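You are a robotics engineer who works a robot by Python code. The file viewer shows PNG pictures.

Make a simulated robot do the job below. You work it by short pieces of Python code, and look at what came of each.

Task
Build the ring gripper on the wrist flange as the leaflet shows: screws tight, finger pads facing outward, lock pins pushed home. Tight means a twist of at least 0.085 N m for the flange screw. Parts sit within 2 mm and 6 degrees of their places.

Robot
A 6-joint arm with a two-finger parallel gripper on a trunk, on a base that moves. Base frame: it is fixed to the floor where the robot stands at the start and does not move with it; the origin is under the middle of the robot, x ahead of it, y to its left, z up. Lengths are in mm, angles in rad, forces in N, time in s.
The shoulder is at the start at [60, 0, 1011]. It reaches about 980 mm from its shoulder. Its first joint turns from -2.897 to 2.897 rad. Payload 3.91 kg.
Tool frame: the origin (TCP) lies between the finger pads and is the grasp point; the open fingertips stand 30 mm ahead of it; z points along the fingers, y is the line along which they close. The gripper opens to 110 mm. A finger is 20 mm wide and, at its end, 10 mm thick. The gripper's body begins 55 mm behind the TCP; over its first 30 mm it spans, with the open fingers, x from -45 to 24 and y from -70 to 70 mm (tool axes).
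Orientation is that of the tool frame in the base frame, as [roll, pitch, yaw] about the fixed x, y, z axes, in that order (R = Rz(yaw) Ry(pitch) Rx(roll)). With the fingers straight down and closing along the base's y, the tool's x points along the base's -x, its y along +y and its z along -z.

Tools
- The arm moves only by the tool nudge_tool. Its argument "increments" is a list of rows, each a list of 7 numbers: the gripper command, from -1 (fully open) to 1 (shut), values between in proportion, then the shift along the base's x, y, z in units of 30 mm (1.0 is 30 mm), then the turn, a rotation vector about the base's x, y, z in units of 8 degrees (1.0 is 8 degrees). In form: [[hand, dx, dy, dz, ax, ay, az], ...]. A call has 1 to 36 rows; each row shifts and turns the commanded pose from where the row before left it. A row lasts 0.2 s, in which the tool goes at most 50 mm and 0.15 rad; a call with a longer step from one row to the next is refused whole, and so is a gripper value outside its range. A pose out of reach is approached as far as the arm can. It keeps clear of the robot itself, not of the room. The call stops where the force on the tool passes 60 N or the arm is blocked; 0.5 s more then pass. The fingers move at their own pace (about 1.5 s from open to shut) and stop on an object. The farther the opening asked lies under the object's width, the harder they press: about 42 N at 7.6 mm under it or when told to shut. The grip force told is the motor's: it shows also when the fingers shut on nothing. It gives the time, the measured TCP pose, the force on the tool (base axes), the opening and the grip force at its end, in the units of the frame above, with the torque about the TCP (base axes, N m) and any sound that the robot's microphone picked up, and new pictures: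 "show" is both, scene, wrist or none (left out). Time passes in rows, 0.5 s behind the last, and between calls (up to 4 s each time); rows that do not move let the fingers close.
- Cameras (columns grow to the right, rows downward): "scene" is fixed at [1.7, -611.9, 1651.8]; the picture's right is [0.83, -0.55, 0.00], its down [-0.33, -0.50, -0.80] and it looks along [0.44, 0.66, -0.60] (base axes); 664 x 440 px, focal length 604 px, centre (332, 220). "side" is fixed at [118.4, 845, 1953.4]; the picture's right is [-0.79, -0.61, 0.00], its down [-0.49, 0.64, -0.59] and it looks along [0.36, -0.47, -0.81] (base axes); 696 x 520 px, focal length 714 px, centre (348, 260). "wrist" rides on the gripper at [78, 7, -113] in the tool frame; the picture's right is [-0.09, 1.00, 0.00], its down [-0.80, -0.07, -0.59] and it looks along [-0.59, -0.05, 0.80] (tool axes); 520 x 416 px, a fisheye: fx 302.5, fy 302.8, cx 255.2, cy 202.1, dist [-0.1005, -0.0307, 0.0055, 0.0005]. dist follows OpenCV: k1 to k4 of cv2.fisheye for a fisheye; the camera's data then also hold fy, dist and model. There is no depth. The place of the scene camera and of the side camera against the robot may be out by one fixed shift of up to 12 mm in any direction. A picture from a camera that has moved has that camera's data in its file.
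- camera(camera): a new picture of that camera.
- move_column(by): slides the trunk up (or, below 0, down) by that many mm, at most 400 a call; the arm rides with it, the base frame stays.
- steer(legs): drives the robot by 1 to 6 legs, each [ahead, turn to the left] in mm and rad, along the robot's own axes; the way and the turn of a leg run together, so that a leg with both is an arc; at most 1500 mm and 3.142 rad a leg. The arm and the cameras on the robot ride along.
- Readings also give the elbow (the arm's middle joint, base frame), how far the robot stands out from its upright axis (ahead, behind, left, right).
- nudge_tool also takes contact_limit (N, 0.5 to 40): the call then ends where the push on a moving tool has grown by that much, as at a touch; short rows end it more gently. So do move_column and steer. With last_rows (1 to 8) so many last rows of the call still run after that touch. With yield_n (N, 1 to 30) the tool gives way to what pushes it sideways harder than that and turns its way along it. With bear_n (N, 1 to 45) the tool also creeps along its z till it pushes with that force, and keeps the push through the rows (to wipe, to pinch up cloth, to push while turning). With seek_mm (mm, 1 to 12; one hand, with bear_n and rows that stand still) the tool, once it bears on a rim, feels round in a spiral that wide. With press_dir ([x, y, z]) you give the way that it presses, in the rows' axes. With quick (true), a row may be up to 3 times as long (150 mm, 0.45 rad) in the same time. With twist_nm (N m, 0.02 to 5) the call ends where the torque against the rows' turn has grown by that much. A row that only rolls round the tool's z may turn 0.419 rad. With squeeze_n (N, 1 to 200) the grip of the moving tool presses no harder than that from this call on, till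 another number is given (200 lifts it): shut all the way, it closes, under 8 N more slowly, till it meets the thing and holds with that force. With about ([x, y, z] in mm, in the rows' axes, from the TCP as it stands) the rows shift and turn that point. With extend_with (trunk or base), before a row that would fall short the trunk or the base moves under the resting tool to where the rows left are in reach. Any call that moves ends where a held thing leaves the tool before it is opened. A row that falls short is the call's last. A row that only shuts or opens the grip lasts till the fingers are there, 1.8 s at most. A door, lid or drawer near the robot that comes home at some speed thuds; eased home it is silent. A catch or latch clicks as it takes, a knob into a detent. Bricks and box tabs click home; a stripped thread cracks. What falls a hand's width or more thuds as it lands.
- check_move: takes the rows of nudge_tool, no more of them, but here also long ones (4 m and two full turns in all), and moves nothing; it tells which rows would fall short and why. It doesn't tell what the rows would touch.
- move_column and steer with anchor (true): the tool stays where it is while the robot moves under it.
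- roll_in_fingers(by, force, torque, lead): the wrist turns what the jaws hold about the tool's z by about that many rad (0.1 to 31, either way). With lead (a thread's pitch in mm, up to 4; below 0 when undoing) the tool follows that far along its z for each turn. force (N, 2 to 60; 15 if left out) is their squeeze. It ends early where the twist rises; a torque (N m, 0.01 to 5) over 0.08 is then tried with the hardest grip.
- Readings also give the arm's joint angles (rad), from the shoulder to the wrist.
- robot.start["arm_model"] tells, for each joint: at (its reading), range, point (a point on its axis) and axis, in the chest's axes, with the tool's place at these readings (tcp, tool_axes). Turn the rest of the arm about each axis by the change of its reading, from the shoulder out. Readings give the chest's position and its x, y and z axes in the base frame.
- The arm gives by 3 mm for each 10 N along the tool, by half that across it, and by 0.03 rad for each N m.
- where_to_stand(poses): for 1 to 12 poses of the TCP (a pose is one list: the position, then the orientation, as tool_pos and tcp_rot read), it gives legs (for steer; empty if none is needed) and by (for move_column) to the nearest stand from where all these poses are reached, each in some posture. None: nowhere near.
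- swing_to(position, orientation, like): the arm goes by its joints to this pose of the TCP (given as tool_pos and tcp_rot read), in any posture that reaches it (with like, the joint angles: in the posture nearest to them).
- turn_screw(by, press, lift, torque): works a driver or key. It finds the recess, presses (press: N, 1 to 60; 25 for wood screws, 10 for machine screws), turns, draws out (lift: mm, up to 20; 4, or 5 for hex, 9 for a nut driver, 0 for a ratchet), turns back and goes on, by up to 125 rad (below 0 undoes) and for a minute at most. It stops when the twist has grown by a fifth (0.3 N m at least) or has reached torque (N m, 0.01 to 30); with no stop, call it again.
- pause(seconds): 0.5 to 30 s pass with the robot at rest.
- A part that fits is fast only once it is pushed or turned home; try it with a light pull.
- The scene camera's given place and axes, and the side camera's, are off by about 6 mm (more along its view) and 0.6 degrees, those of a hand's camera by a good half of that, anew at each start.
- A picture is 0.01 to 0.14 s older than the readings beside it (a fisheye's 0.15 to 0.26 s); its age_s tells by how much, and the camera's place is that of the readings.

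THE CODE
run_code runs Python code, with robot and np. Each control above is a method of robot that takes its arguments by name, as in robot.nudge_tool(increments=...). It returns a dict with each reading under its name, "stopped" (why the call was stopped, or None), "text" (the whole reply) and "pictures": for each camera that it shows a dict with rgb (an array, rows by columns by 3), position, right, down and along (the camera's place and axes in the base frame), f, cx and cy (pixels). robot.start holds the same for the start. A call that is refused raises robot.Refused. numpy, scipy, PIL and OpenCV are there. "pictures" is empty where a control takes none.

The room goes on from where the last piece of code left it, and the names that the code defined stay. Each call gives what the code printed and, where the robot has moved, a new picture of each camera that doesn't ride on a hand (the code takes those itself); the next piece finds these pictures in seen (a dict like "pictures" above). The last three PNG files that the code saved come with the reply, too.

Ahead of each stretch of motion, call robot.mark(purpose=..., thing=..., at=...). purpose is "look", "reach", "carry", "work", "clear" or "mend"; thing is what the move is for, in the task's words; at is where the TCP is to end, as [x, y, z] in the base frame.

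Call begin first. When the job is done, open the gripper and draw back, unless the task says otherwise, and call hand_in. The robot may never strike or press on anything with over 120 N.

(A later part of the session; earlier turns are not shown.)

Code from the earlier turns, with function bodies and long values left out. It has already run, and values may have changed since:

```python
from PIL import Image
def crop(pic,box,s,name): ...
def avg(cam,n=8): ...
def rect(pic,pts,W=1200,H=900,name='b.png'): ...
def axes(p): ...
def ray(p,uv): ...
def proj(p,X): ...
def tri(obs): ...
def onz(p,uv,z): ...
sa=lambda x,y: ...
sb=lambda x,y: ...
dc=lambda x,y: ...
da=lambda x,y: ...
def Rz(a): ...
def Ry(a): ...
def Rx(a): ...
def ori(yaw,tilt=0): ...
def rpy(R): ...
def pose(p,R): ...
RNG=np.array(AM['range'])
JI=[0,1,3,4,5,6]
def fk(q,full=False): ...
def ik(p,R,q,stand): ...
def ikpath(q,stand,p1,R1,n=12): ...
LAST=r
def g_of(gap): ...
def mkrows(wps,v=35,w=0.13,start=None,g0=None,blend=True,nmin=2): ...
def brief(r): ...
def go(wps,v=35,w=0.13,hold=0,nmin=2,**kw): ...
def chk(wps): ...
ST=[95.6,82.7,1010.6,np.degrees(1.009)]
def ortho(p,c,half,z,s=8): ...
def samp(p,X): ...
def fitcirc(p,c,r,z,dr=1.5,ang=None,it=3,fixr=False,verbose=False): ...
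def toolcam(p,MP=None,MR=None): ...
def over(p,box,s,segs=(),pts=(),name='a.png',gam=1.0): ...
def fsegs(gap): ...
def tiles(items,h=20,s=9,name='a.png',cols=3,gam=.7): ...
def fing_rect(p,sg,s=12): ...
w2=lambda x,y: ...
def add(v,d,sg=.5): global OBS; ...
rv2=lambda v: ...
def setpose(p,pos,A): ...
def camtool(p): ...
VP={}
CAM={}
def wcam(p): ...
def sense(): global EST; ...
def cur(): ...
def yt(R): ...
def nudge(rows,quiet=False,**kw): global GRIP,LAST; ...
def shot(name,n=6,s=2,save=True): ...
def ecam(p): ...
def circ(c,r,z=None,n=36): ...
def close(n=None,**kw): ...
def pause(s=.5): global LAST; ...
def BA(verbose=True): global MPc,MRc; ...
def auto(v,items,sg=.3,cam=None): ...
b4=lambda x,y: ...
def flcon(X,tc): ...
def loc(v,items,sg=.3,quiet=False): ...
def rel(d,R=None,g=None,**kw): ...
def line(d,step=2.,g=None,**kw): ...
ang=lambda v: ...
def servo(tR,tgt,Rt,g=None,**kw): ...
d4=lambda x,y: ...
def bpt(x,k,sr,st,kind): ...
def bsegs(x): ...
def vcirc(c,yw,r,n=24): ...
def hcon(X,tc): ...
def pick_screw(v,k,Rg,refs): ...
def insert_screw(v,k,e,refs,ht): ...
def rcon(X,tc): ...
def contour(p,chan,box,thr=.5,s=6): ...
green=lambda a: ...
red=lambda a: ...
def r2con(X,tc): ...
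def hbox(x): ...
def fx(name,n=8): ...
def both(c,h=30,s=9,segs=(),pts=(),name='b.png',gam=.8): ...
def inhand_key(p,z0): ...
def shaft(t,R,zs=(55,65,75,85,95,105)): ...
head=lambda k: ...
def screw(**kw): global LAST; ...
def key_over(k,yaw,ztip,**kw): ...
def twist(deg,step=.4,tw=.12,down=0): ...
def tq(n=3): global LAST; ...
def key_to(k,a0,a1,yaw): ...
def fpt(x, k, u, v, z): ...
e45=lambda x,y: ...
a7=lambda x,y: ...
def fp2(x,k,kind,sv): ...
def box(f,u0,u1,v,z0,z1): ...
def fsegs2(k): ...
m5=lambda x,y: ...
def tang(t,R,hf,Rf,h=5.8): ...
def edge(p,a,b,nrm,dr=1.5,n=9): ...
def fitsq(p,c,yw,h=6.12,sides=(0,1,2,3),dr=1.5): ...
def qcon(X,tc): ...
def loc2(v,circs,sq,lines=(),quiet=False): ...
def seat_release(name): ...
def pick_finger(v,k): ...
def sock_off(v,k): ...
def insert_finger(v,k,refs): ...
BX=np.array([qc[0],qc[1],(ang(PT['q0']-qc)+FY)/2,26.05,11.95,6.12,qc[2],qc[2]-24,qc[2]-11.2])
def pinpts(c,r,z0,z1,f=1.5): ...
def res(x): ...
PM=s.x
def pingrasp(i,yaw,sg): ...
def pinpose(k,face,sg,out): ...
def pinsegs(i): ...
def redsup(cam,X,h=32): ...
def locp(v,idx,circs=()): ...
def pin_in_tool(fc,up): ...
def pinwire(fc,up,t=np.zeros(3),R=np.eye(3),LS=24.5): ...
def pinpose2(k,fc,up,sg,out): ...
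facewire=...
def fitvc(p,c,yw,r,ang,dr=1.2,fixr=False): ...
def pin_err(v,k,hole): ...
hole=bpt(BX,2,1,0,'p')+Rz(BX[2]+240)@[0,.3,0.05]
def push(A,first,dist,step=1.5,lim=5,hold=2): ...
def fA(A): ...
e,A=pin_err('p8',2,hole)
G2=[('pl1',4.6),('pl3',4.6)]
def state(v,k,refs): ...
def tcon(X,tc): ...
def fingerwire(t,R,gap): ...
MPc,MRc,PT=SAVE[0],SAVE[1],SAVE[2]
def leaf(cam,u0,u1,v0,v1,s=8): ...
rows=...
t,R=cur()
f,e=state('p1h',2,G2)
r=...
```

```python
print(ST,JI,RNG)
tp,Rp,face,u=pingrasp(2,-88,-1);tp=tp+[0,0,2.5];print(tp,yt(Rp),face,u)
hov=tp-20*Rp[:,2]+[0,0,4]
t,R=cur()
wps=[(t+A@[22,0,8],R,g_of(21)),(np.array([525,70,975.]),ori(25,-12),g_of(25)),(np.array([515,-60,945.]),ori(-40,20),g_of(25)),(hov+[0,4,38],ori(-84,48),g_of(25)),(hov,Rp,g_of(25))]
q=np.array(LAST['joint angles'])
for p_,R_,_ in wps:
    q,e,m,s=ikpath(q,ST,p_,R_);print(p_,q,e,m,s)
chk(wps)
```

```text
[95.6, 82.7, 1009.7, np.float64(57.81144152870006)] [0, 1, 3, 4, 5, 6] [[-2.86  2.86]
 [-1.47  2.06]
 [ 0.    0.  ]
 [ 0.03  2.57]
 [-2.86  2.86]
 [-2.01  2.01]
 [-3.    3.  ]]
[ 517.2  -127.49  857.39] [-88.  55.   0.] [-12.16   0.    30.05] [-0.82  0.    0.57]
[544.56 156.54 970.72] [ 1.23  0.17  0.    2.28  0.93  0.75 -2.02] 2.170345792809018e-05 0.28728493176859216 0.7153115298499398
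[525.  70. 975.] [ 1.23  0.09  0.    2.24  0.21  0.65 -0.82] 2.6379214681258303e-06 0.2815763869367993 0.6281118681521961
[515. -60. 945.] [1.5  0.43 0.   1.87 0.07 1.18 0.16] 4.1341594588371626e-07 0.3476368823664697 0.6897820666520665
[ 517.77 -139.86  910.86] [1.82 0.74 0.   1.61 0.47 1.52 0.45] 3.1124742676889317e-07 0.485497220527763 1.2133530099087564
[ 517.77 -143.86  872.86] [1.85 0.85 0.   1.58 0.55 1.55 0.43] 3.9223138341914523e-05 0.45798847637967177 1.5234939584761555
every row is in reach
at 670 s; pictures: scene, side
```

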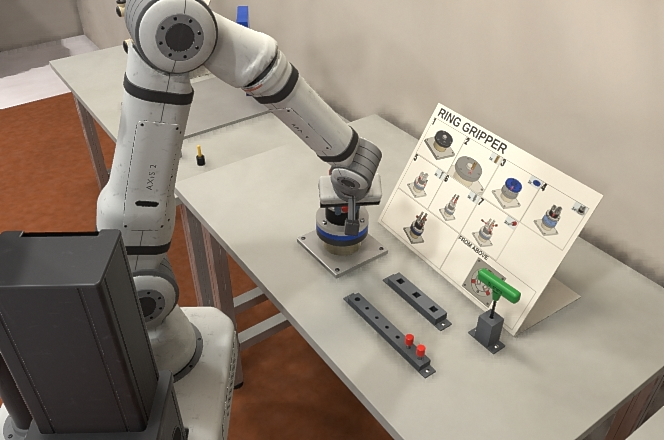

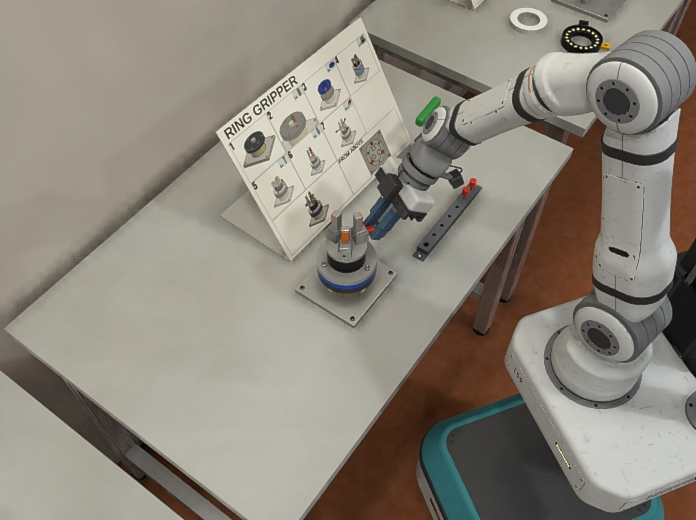

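```python
robot.mark(purpose='clear',thing='lock pin',at=list(map(float,wps[0][0])))
go(wps[:1],v=12,quiet=True)
robot.mark(purpose='reach',thing='lock pin',at=list(map(float,tp)))
go(wps[1:],hold=3)
p=shot('p2h')
for k in ['r2','r4','r5','dh','sh1','sh2','sh3']: print(k,PT[k],proj(ecam(p),PT[k]))
over(ecam(p),np.array((130,40,390,260)),4,pinsegs(1)+pinsegs(2),name='a.png',gam=.8);
```

```text
time_s: 677.1 | tool_pos: [518.1, -142.9, 873.7] | tcp_rot: [3.137, -0.964, 1.607] | contact_force: [0.3, -0.2, -0.4] | mean force: [0.01, 0.23, -0.41] | wrist_torque: [0.02, -0.02, -0.02] | finger_gap: 25.4 | grasp_force: 0.1 | joint angles: [1.855, 0.852, 0.0, 1.581, 0.553, 1.548, 0.428] | joints allow a turn about the tool's z of: [2.443, -3.316] | chest position: [95.9, 84.3, 1010.9] | stopped: None
   EST [ 517.37 -143.46  873.42] [-87.97  55.25   0.14]
r2 [609.97  91.66 803.4 ] [336.64  18.43]
r4 [614.61 -64.55 803.27] [379.34 127.79]
r5 [ 656.39 -111.11  803.33] [433.73 180.43]
dh [510.52  70.07 815.19] [247.95  19.19]
sh1 [511.49  40.01 815.2 ] [249.03  34.74]
sh2 [512.46   9.95 815.18] [250.32  53.63]
sh3 [513.42 -20.11 815.17] [251.84  76.6 ]
at 677 s; pictures: scene, side, w.png, a.png
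```

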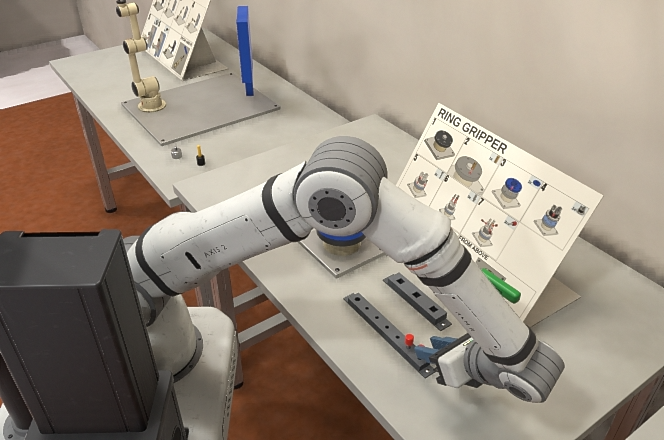

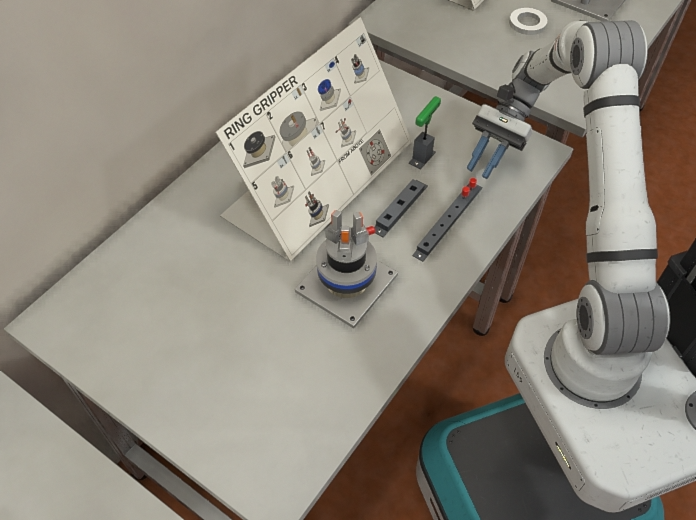

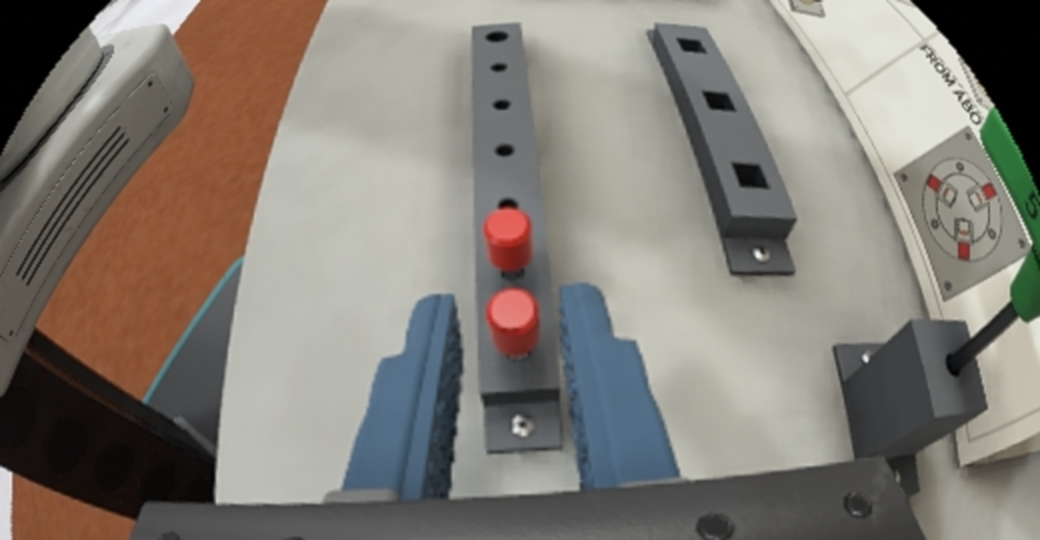

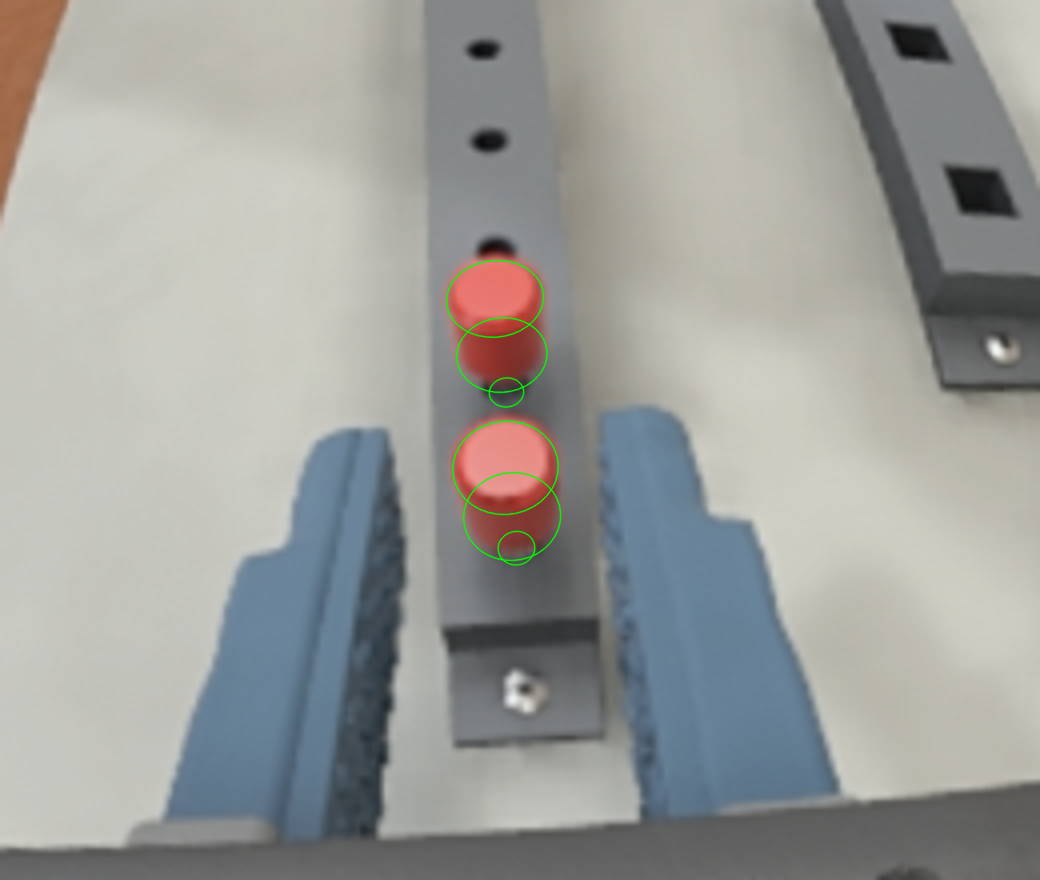

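```python
C2=[('dh',5.6),('sh1',3.6),('sh2',3.6),('sh3',3.6),('r4',3.7)]
locp('p2h',[1,2],C2)
servo(VP['p2h'],tp,Rp,v=10,hold=3)
p=shot('p2g');locp('p2g',[1,2],C2[1:]);print(VP['p2g'][0]-tp)
over(CAM['p2g'],np.array((170,60,340,240)),5,pinsegs(1)+pinsegs(2),name='a.png',gam=.8);
```

```text
loc [ 517.4  -144.06  872.13] [-87.9   55.23   0.18] d [ 0.03 -0.6  -1.29 -0.44 -0.39  0.69] rms 0.49
time_s: 678.6 | tool_pos: [518.8, -126.8, 856.4] | tcp_rot: [-3.138, -0.954, 1.599] | contact_force: [-0.4, 0.0, 0.2] | mean force: [-0.19, -0.12, 0.19] | wrist_torque: [0.0, 0.05, 0.03] | finger_gap: 25.4 | grasp_force: 0.1 | joint angles: [1.833, 0.853, 0.0, 1.628, 0.564, 1.492, 0.417] | joints allow a turn about the tool's z of: [2.443, -3.316] | chest position: [95.9, 84.4, 1010.9] | stopped: None
   EST [ 517.37 -127.01  857.68] [-88.38  54.69  -0.36]
loc [ 517.39 -127.47  856.97] [-88.28  54.7   -0.31] d [ 0.02 -0.46 -0.71  0.25 -0.49  0.9 ] rms 0.49
[ 0.19  0.03 -0.42]
at 679 s; pictures: scene, side, w.png, a.png
```

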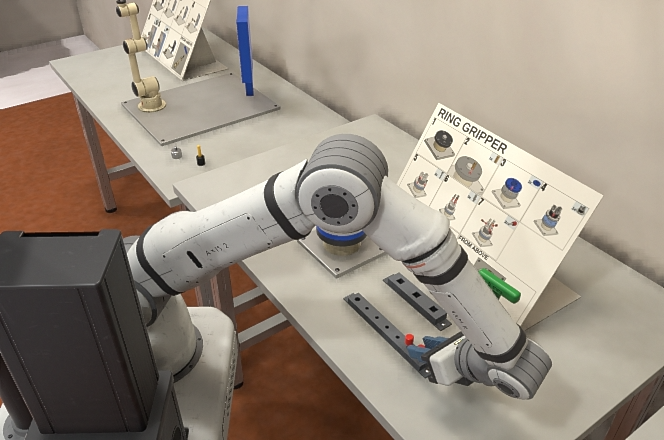

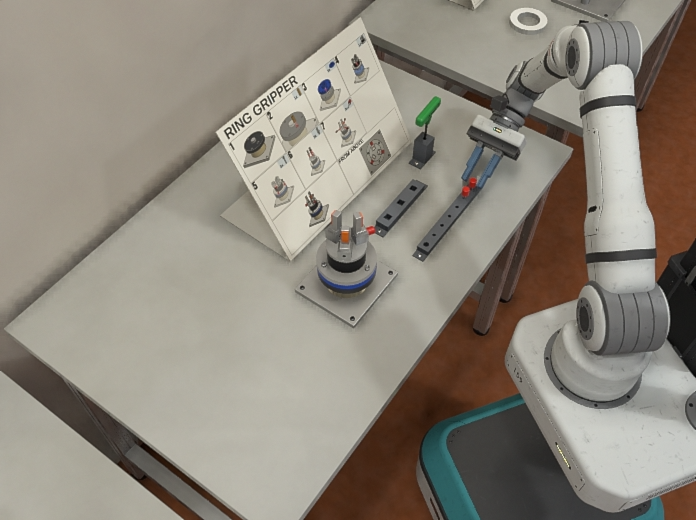

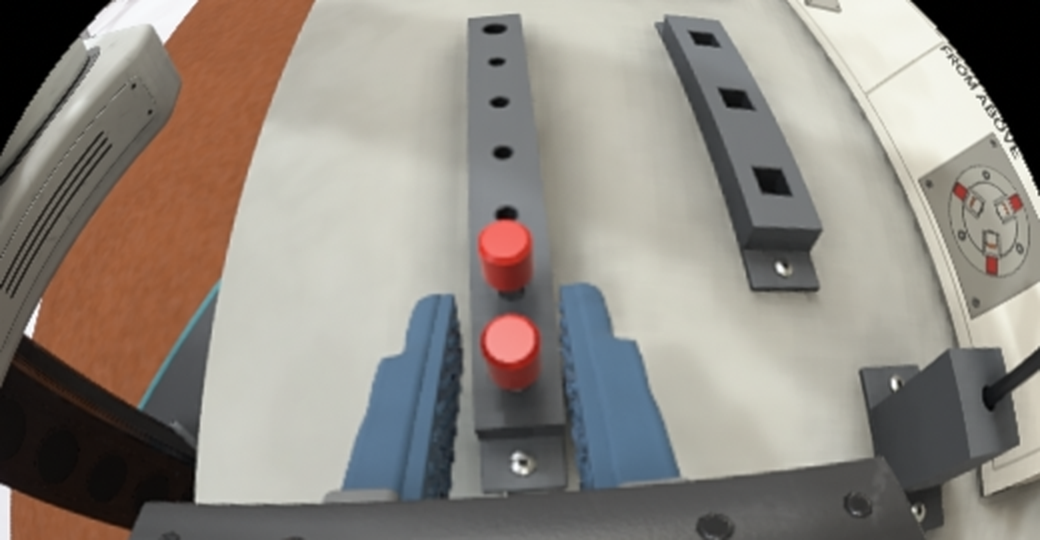

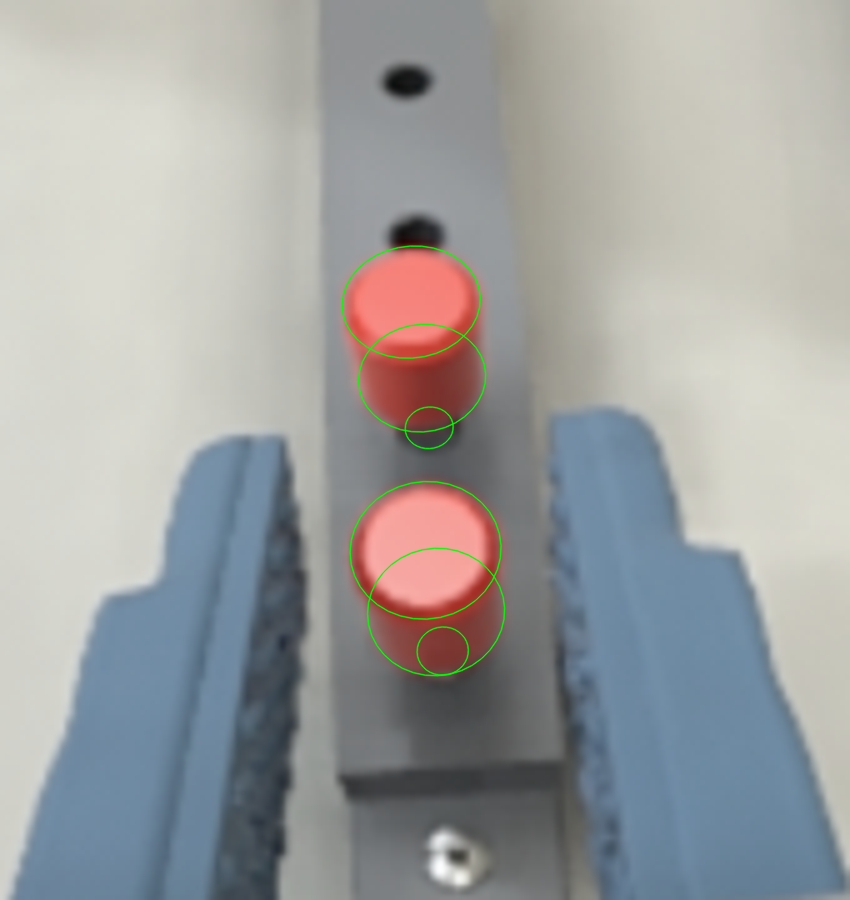

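```python
close(200)
p=shot('p2c');t,R=locp('p2c',[1],C2[1:])
fc=R.T@(np.r_[PM[4:6],PM[7]]-t);up=R.T@np.array([0,0,-1.]);print(fc,up)
over(CAM['p2c'],np.array((170,60,340,240)),5,pinsegs(1)+pinsegs(2),name='a.png',gam=.8);
t55,R1=pinpose2(1,fc,up,-1,55);t36,_=pinpose2(1,fc,up,-1,36);t0,_=pinpose2(1,fc,up,-1,0);print(t55,t36,t0,yt(R1))
t,R=cur()
wps=[(t+[0,0,20],R,1),(t+[-3,10,60],ori(-86,48),1),(np.array([470,100,990.]),ori(-70,0),1),(np.array([462,270,985.]),ori(-60,-28),1),(t55+[-18,0,8],R1,1),(t55,R1,1),(t36,R1,1),(t0,R1,1)]
q=np.array(LAST['joint angles'])
for p_,R_,_ in wps:
    q,e,m,s=ikpath(q,ST,p_,R_);print(p_,q,e,m,s)
chk(wps)
```

```text
time_s: 679.8 | tool_pos: [518.8, -127.0, 856.2] | tcp_rot: [-3.138, -0.954, 1.599] | contact_force: [1.4, 0.2, 0.1] | mean force: [-0.26, 0.03, -0.13] | wrist_torque: [0.02, 0.01, 0.0] | finger_gap: 13.1 | grasp_force: 42.1 | joint angles: [1.833, 0.853, 0.0, 1.628, 0.564, 1.492, 0.415] | joints allow a turn about the tool's z of: [2.443, -3.316] | chest position: [95.9, 84.4, 1010.9] | stopped: None
   EST [ 517.38 -127.16  857.57] [-88.3   54.69  -0.3 ]
loc [ 517.53 -127.83  857.24] [-88.22  54.69  -0.25] d [ 0.15 -0.67 -0.33 -0.05 -0.43  0.85] rms 0.50
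[-13.71  -0.24  31.75] [-0.82  0.    0.58]
[521.35 337.6  959.93] [531.32 321.43 959.93] [550.22 290.79 959.93] [-58.33 -35.31  -0.  ]
[ 517.38 -127.16  877.57] [1.83 0.82 0.   1.63 0.56 1.52 0.43] 9.216958918251884e-06 0.4854161460825197 1.494416242587142
[ 514.38 -117.16  917.57] [1.8  0.69 0.   1.69 0.51 1.48 0.47] 5.516437389339921e-05 0.4896627166492109 1.4778860405375664
[470. 100. 990.] [ 1.11  0.01  0.    2.28 -0.    0.85  1.12] 4.0010910822394725e-05 0.28434123731580296 0.8540229960803705
[462. 270. 985.] [ 0.35  0.1   0.    2.27 -0.61  0.94  2.11] 6.0386006202580564e-06 0.23444206690537328 0.7992029436169978
[503.35 337.6  967.93] [ 0.24  0.31  0.    2.08 -0.72  1.04  2.25] 7.793611934192032e-08 0.30639879116556346 0.947215018650368
[521.35 337.6  959.93] [ 0.27  0.35  0.    2.05 -0.73  1.02  2.24] 1.2774167146286173e-05 0.48621793327191654 1.0186494627602911
[531.32 321.43 959.93] [ 0.31  0.34  0.    2.06 -0.75  1.    2.22] 1.0060888669041045e-05 0.5072726833805881 0.996790158981316
[550.22 290.79 959.93] [ 0.39  0.33  0.    2.07 -0.78  0.96  2.18] 3.568795097073056e-05 0.49503676671246444 0.9558752508435083
every row is in reach
at 680 s; pictures: scene, side, w.png, a.png
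```

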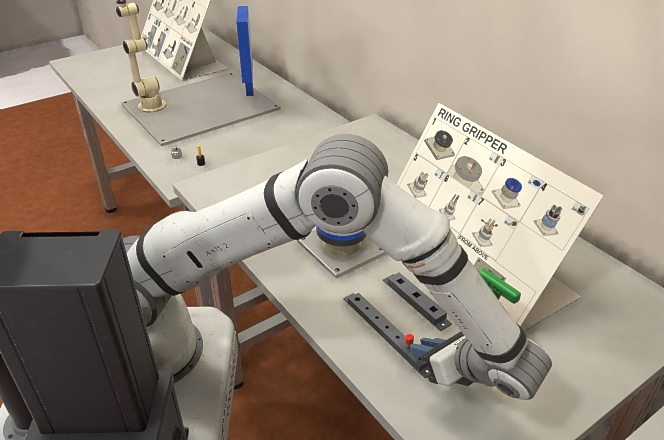

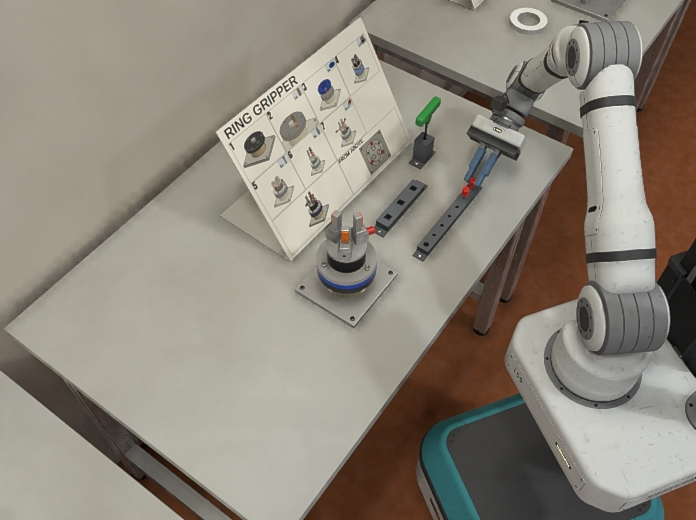

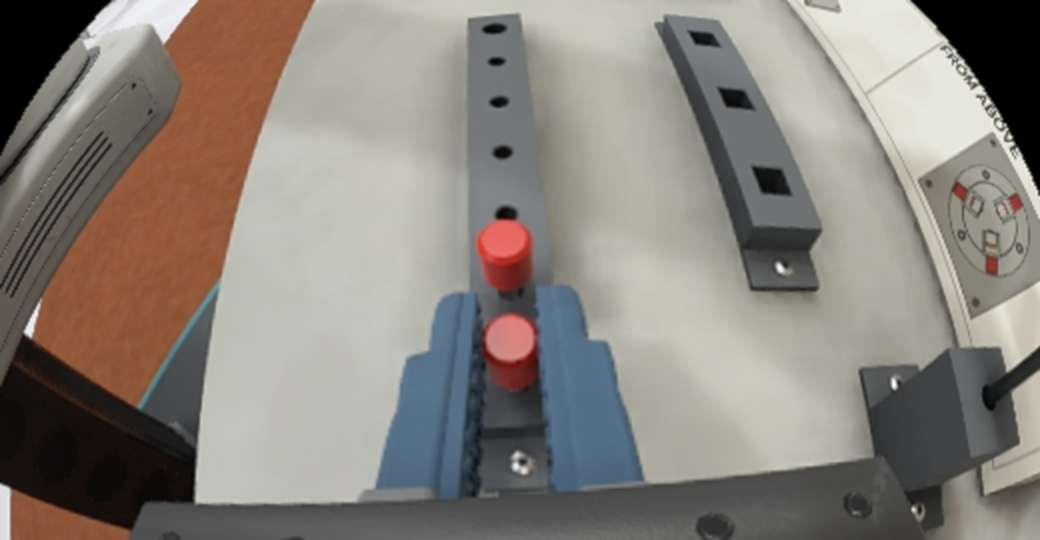

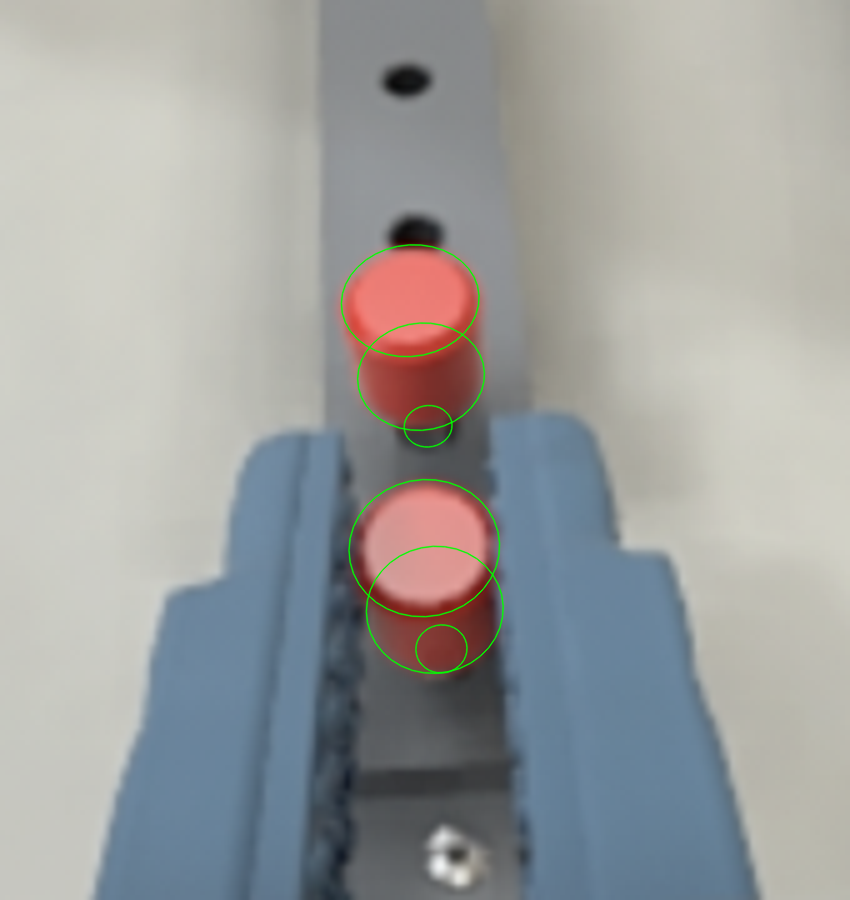

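```python
robot.mark(purpose='carry',thing='lock pin',at=list(map(float,t0)))
r=go(wps[:1],v=10,quiet=True,contact_limit=10);print(r['stopped'],r['contact_force'])
t46,_=pinpose2(1,fc,up,-1,46);t62,_=pinpose2(1,fc,up,-1,62)
if not r['stopped']:
    go(wps[1:4]+[(t62+[-12,-4,6],R1,1),(t46,R1,1)],hold=3)
    p=shot('p2a')
    for k in ['pl1','pl2','pl3','pl4']: print(k,PT[k],proj(ecam(p),PT[k]))
    t,R=cur()
    over(ecam(p),np.array((170,110,340,260)),6,facewire(1)+pinwire(fc,up,t,R,26),name='a.png',gam=.8);
```

```text
None [-0.4, 0.2, -0.7]
time_s: 685.4 | tool_pos: [528.8, 328.9, 961.7] | tcp_rot: [3.136, 0.609, 2.122] | contact_force: [0.6, 0.3, 0.0] | mean force: [0.1, -0.27, -0.23] | wrist_torque: [0.01, -0.01, -0.01] | finger_gap: 13.1 | grasp_force: 42.2 | joint angles: [0.293, 0.34, 0.0, 2.053, -0.737, 1.0, 2.225] | joints allow a turn about the tool's z of: [0.698, -5.236] | chest position: [96.0, 84.6, 1010.9] | stopped: None
   EST [528.24 328.94 961.82] [-58.49 -34.89   0.29]
pl1 [524.41 294.85 811.13] [220.36  33.1 ]
pl2 [528.42 166.84 811.14] [179.15 115.46]
pl3 [646.39 170.62 811.17] [272.5  133.11]
pl4 [642.35 298.72 811.18] [335.88  72.23]
at 685 s; pictures: scene, side, w.png, a.png
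```

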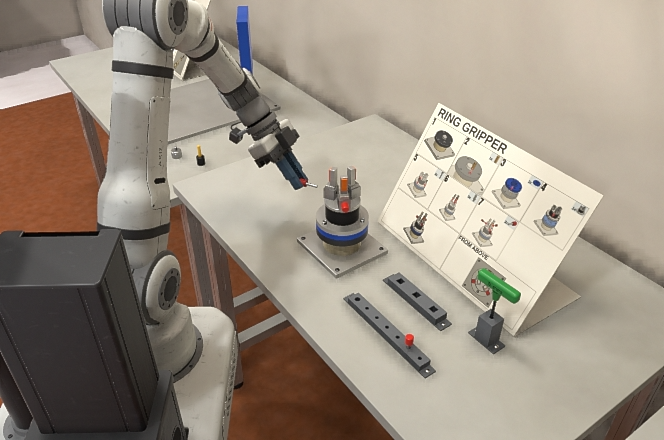

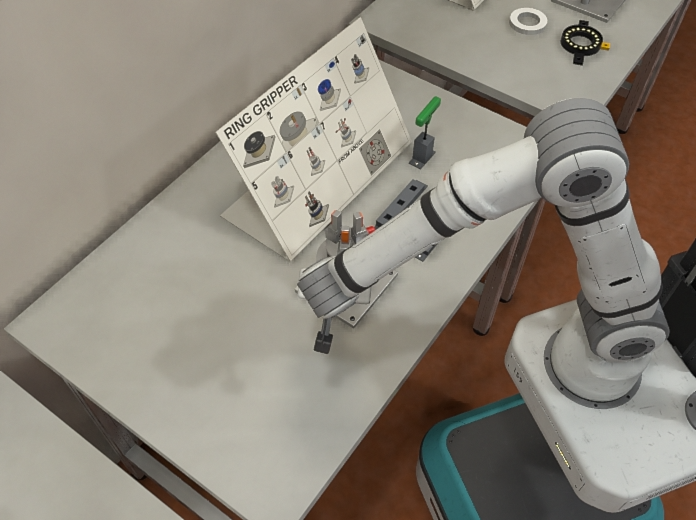

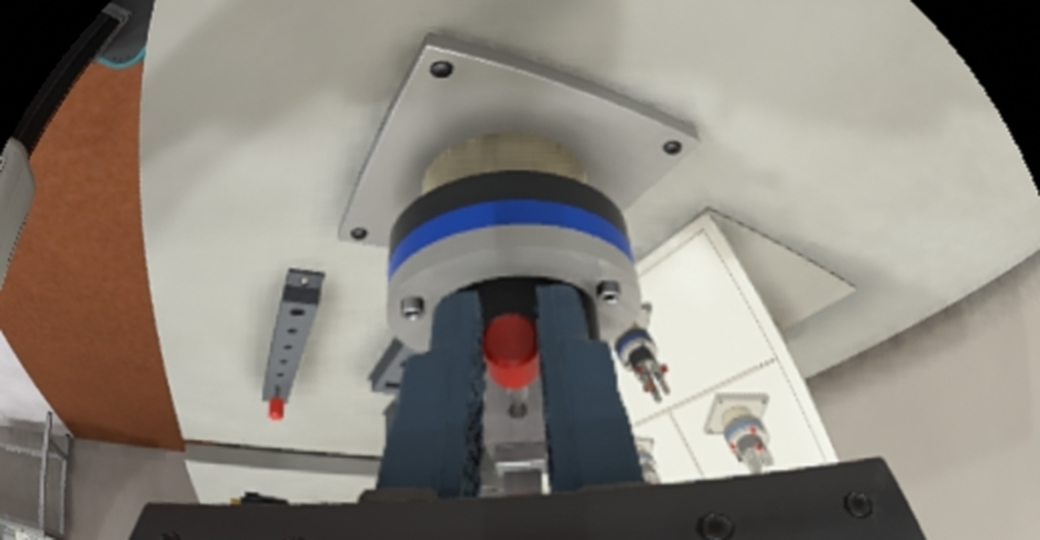

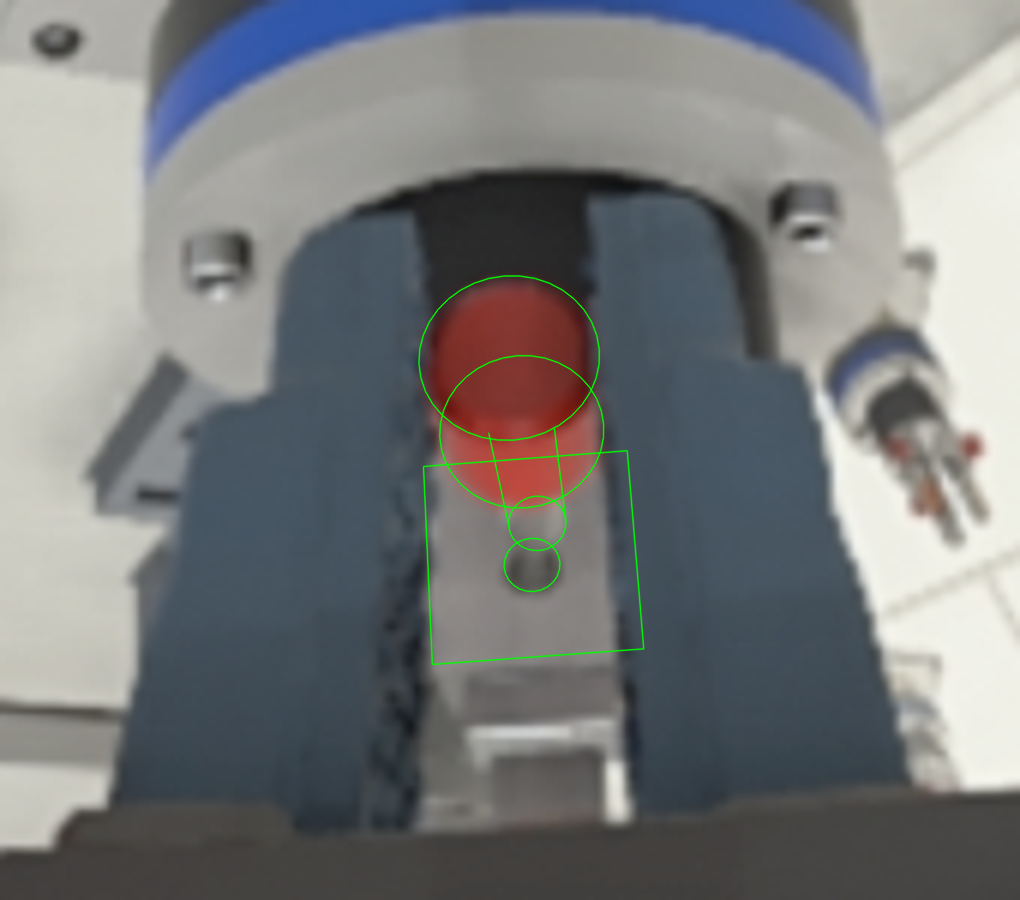

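```python
G1=[('pl1',4.6),('pl2',4.6),('pl4',4.6)]
t,R=loc2('p2a',G1,());hole=bpt(BX,1,1,0,'p');print(hole)
e,A=pin_err('p2a',1,hole)
a=over(CAM['p2a'],np.array((225,145,290,230)),9,facewire(1)+pinwire(fc,up,t,R,26),name=None,gam=.8)
b=over(CAM['p2a'],np.array((225,145,290,230)),9,name=None,gam=.8)
Image.fromarray(np.hstack([a,b])).save('a.png')
q=fx('S');u_,v_=np.round(proj(q,hole+A@[25,0,0])).astype(int)
a=over(q,np.array((u_-28,v_-22,u_+28,v_+22)),10,facewire(1)+pinwire(fc,up,t,R,26),name=None,gam=.8)
b=over(q,np.array((u_-28,v_-22,u_+28,v_+22)),10,name=None,gam=.8)
Image.fromarray(np.hstack([a,b])).save('b.png')
```

```text
loc [528.05 329.53 961.24] [-58.47 -34.85   0.29] d [-0.19  0.59 -0.58  0.57  0.34  0.24] res [0.1, 0.1, 0.2]
[565.53 265.53 941.95]
hole - tip (out, ccw, up) [-20.26   1.63  -0.87] pin lean deg (ccw, up) [-0.17 -0.46]
at 685 s; pictures: a.png, b.png
```

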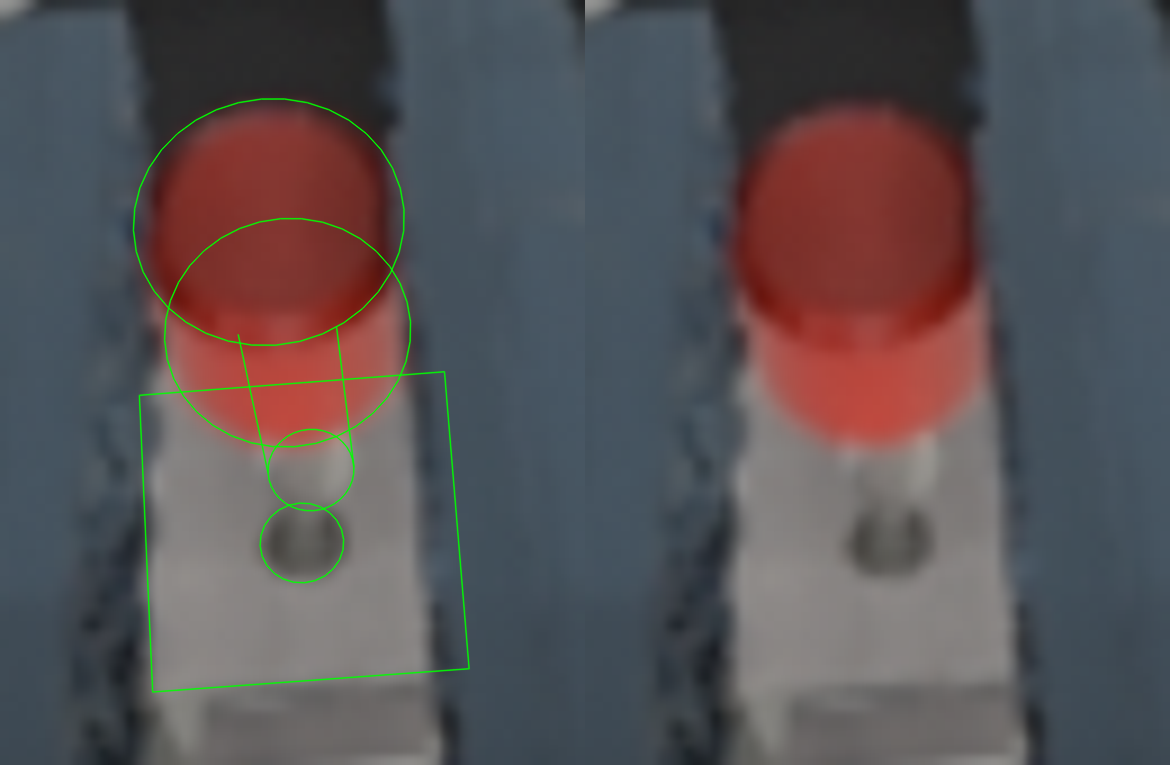

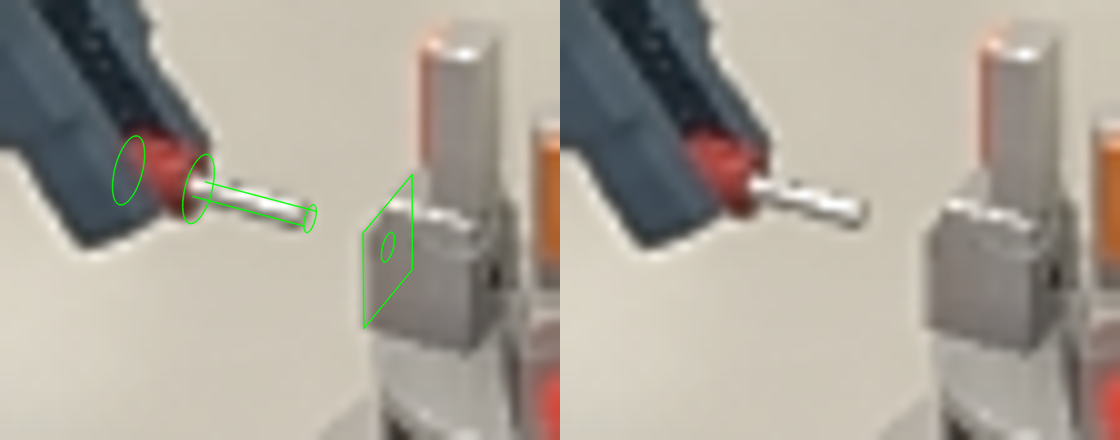

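```python
tt,R1=pinpose2(1,fc,up,-1,29)
servo(VP['p2a'],tt,R1,v=10,hold=3)
f,e=state('p2b',1,G1)
t,R=VP['p2b']
a=over(CAM['p2b'],np.array((225,145,290,230)),9,facewire(1)+pinwire(fc,up,t,R,26),name=None,gam=.8)
b=over(CAM['p2b'],np.array((225,145,290,230)),9,name=None,gam=.8)
Image.fromarray(np.hstack([a,b])).save('a.png')
```

```text
time_s: 686.7 | tool_pos: [535.9, 317.2, 958.6] | tcp_rot: [-3.137, 0.623, 2.126] | contact_force: [0.6, -0.2, 0.5] | mean force: [-0.06, -0.26, 0.05] | wrist_torque: [0.01, -0.01, 0.02] | finger_gap: 13.1 | grasp_force: 41.8 | joint angles: [0.319, 0.346, 0.0, 2.059, -0.761, 0.993, 2.217] | joints allow a turn about the tool's z of: [0.698, -5.236] | chest position: [95.9, 84.6, 1010.9] | stopped: None
   EST [535.35 316.81 958.73] [-58.1  -35.64  -0.36]
force out/ccw/up [-0.19  0.19  0.05]
loc [535.14 316.81 958.55] [-58.11 -35.63  -0.36] d [-0.21 -0.   -0.18  0.2   0.21 -0.23] res [0.1, 0.1, 0.1]
hole - tip (out, ccw, up) [-5.46  0.8   1.08] pin lean deg (ccw, up) [-0.16  0.31]
at 687 s; pictures: scene, side, a.png
```

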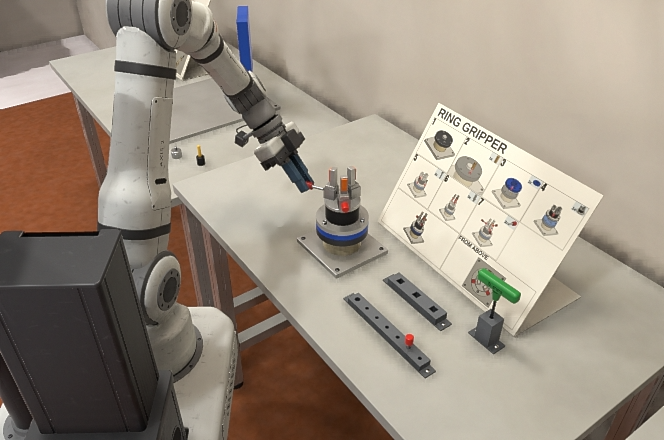

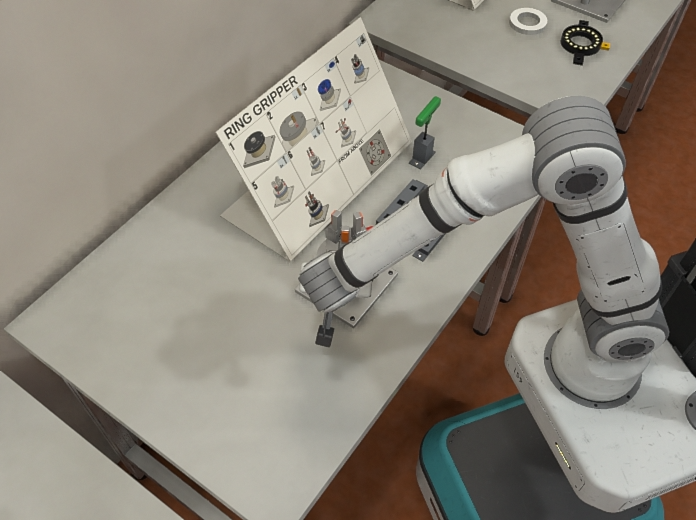

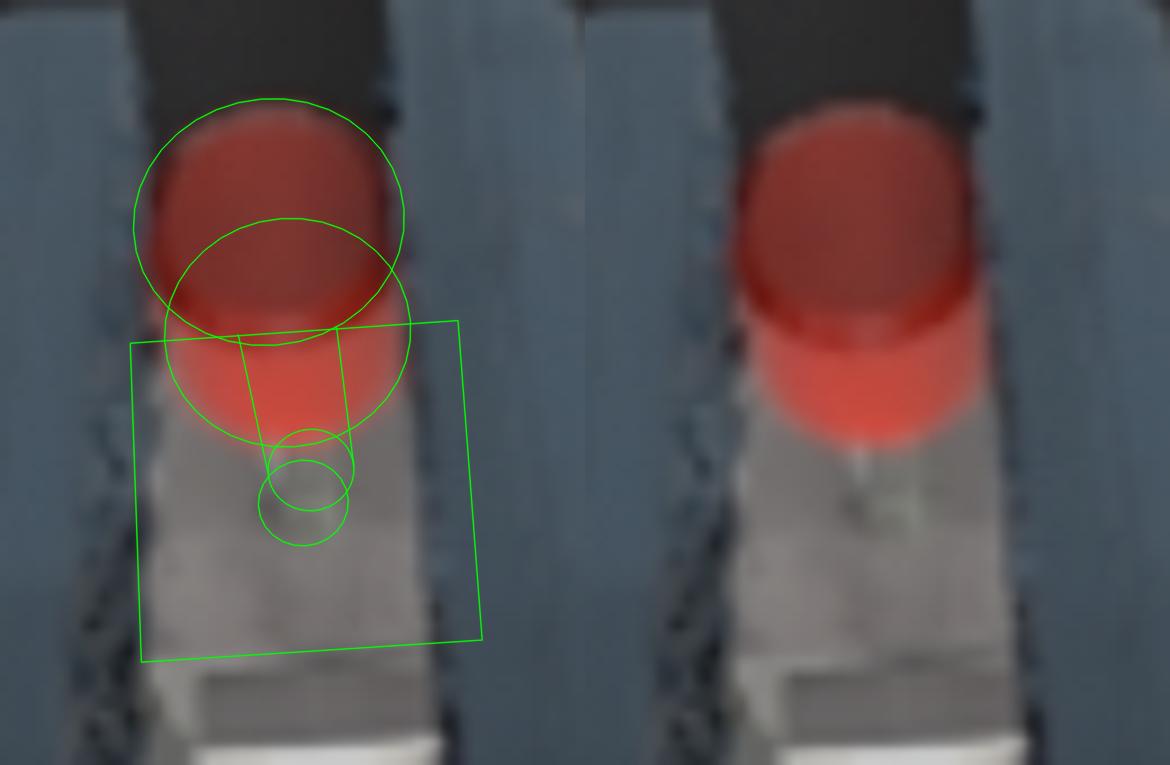

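```python
robot.mark(purpose='work',thing='lock pin',at=list(map(float,t0)))
r=push(A,[-.8,.8,1.1],18,hold=3)
f,e=state('p2d',1,G1)
```

```text
time_s: 688.6 | tool_pos: [535.8, 310.0, 960.8] | tcp_rot: [-3.137, 0.623, 2.126] | contact_force: [-0.2, -0.3, -0.9] | wrist_torque: [0.03, 0.02, 0.01] | finger_gap: 13.1 | grasp_force: 42.0 | joint angles: [0.332, 0.335, 0.0, 2.068, -0.764, 0.99, 2.208] | joints allow a turn about the tool's z of: [0.698, -5.236] | chest position: [96.0, 84.6, 1010.9] | stopped in row 7: the force on the tool changed by as much as was asked; the commanded pose now lies on the row's line, as far along as the tool got | stopped: stopped in row 7: the force on the tool changed by as much as was asked; the commanded pose now lies on the row's line, as far along as the tool got
   EST [535.03 310.58 961.47] [-58.1  -35.68  -0.37]
force out/ccw/up [-0.15  0.33 -0.9 ]
loc [535.28 311.22 961.25] [-58.1  -35.66  -0.34] d [ 0.25  0.65 -0.22  0.52 -0.11  0.25] res [0.1, 0.1, 0.1]
hole - tip (out, ccw, up) [-0.62 -1.99 -1.64] pin lean deg (ccw, up) [-0.18  0.34]
at 689 s; pictures: scene, side
```

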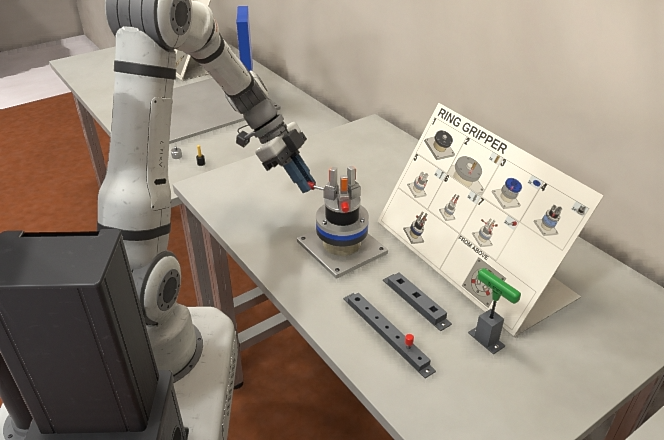

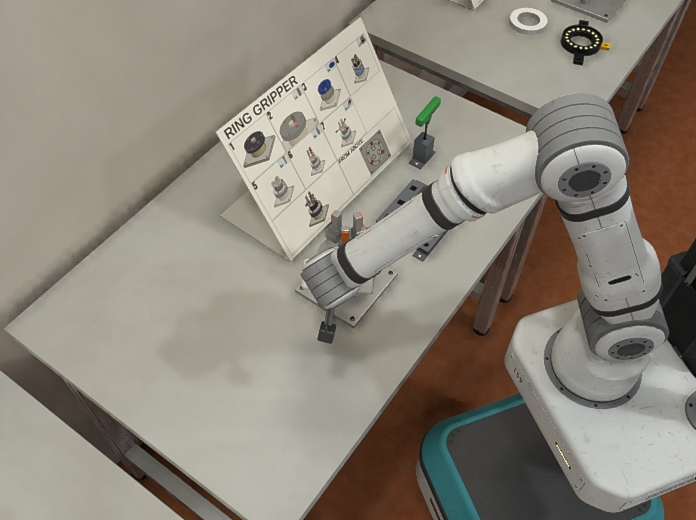

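```python
line(A@[1.,-1.5,-1.1],step=1.2,hold=3,quiet=True)
f,e=state('p2e',1,G1)
if abs(e[1])<.8 and abs(e[2]+.2)<.8:
    r=push(A,[-.5,e[1]*.4,(e[2]+.2)*.4],15,hold=3)
    f,e=state('p2f',1,G1)
```

```text
force out/ccw/up [-0.21 -0.05 -0.17]
loc [536.4  312.14 959.59] [-58.05 -35.63  -0.36] d [-0.38  0.32 -0.52  0.53  0.42  0.99] res [0.1, 0.2, 0.2]
hole - tip (out, ccw, up) [-0.82 -0.52  0.04] pin lean deg (ccw, up) [-0.22  0.32]
time_s: 692.6 | tool_pos: [545.6, 298.4, 958.9] | tcp_rot: [-3.137, 0.623, 2.126] | contact_force: [0.4, 0.3, -0.3] | mean force: [0.19, 0.22, -0.28] | wrist_torque: [-0.03, -0.01, 0.01] | finger_gap: 13.1 | grasp_force: 41.8 | joint angles: [0.367, 0.339, 0.0, 2.068, -0.78, 0.97, 2.19] | joints allow a turn about the tool's z of: [0.698, -5.061] | chest position: [95.9, 84.6, 1010.9] | stopped: None
   EST [545.46 299.32 959.94] [-58.15 -35.7   -0.37]
force out/ccw/up [ 0.09 -0.28 -0.28]
loc [545.52 299.55 959.64] [-58.1  -35.68  -0.35] d [ 0.07  0.23 -0.3   0.36  0.    0.92] res [0.1, 0.2, 0.1]
hole - tip (out, ccw, up) [14.69  0.59 -0.05] pin lean deg (ccw, up) [-0.17  0.37]
at 693 s; pictures: scene, side
```

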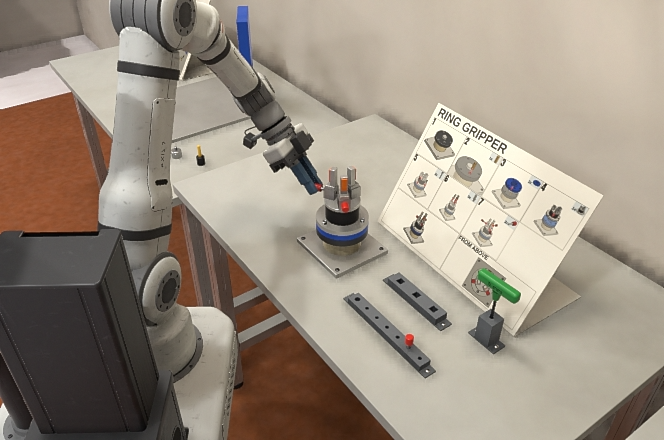

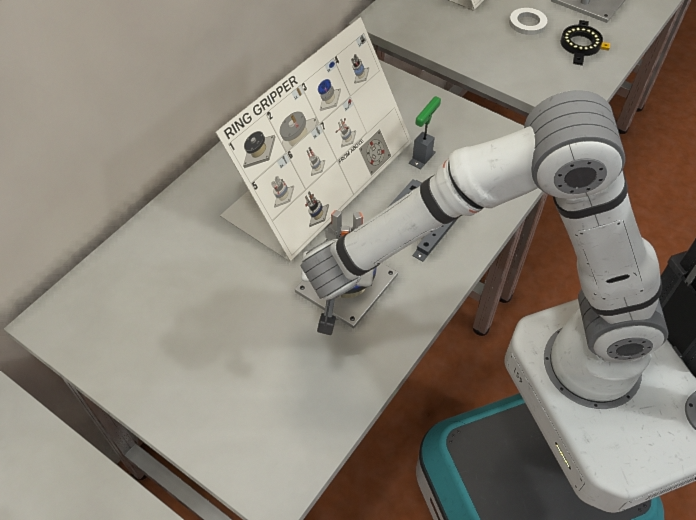

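```python
rows=[[1]+list(map(float,A@[-2,0,0]/30))+[0,0,0]]*4+[[1]+list(map(float,A@[-1,0,0]/30))+[0,0,0]]*6+[[1,0,0,0,0,0,0]]*3
r=nudge(rows,contact_limit=14);print(r.get('sound'),[k for k in r.keys()])
f,e=state('p2i',1,G1)
hd=[vcirc(hole+A@[d,0,0],BX[2]+120,7.3) for d in (0,16.5)]
over(CAM['p2i'],np.array((170,110,340,260)),6,facewire(1)+hd,name='a.png',gam=.8);
q=fx('S');u_,v_=np.round(proj(q,hole)).astype(int)
a=over(q,np.array((u_-28,v_-22,u_+28,v_+22)),10,facewire(1)+hd,name=None,gam=.8)
b=over(q,np.array((u_-28,v_-22,u_+28,v_+22)),10,name=None,gam=.8)
Image.fromarray(np.hstack([a,b])).save('b.png')
```

```text
time_s: 695.4 | tool_pos: [552.4, 289.2, 959.8] | tcp_rot: [-3.137, 0.617, 2.128] | contact_force: [-5.1, 5.6, -1.3] | mean force: [-5.45, 5.92, -0.7] | wrist_torque: [0.13, 0.1, -0.05] | finger_gap: 13.1 | grasp_force: 42.2 | joint angles: [0.394, 0.337, 0.0, 2.068, -0.784, 0.955, 2.169] | joints allow a turn about the tool's z of: [0.698, -5.061] | chest position: [96.2, 84.6, 1009.9] | stopped: None
   EST [552.19 289.28 959.66] [-58.06 -35.34  -0.4 ]
None ['stopped', 'text', 'time_s', 'tool_pos', 'tcp_rot', 'contact_force', 'mean force', 'wrist_torque', 'finger_gap', 'grasp_force', 'joint angles', 'elbow', "joints allow a turn about the tool's z of", 'trunk travel left (down, up)', 'robot x, y, heading', 'stands out', 'chest position', 'chest axes', 'pictures']
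force out/ccw/up [ 7.9   1.53 -0.7 ]
loc [552.33 289.69 959.24] [-58.22 -35.32  -0.42] d [ 0.15  0.41 -0.41  0.09  0.35 -2.99] res [1.4, 0.7, 0.5]
hole - tip (out, ccw, up) [26.55  1.04  0.68] pin lean deg (ccw, up) [-0.01  0.01]
at 695 s; pictures: scene, side, a.png, b.png
```

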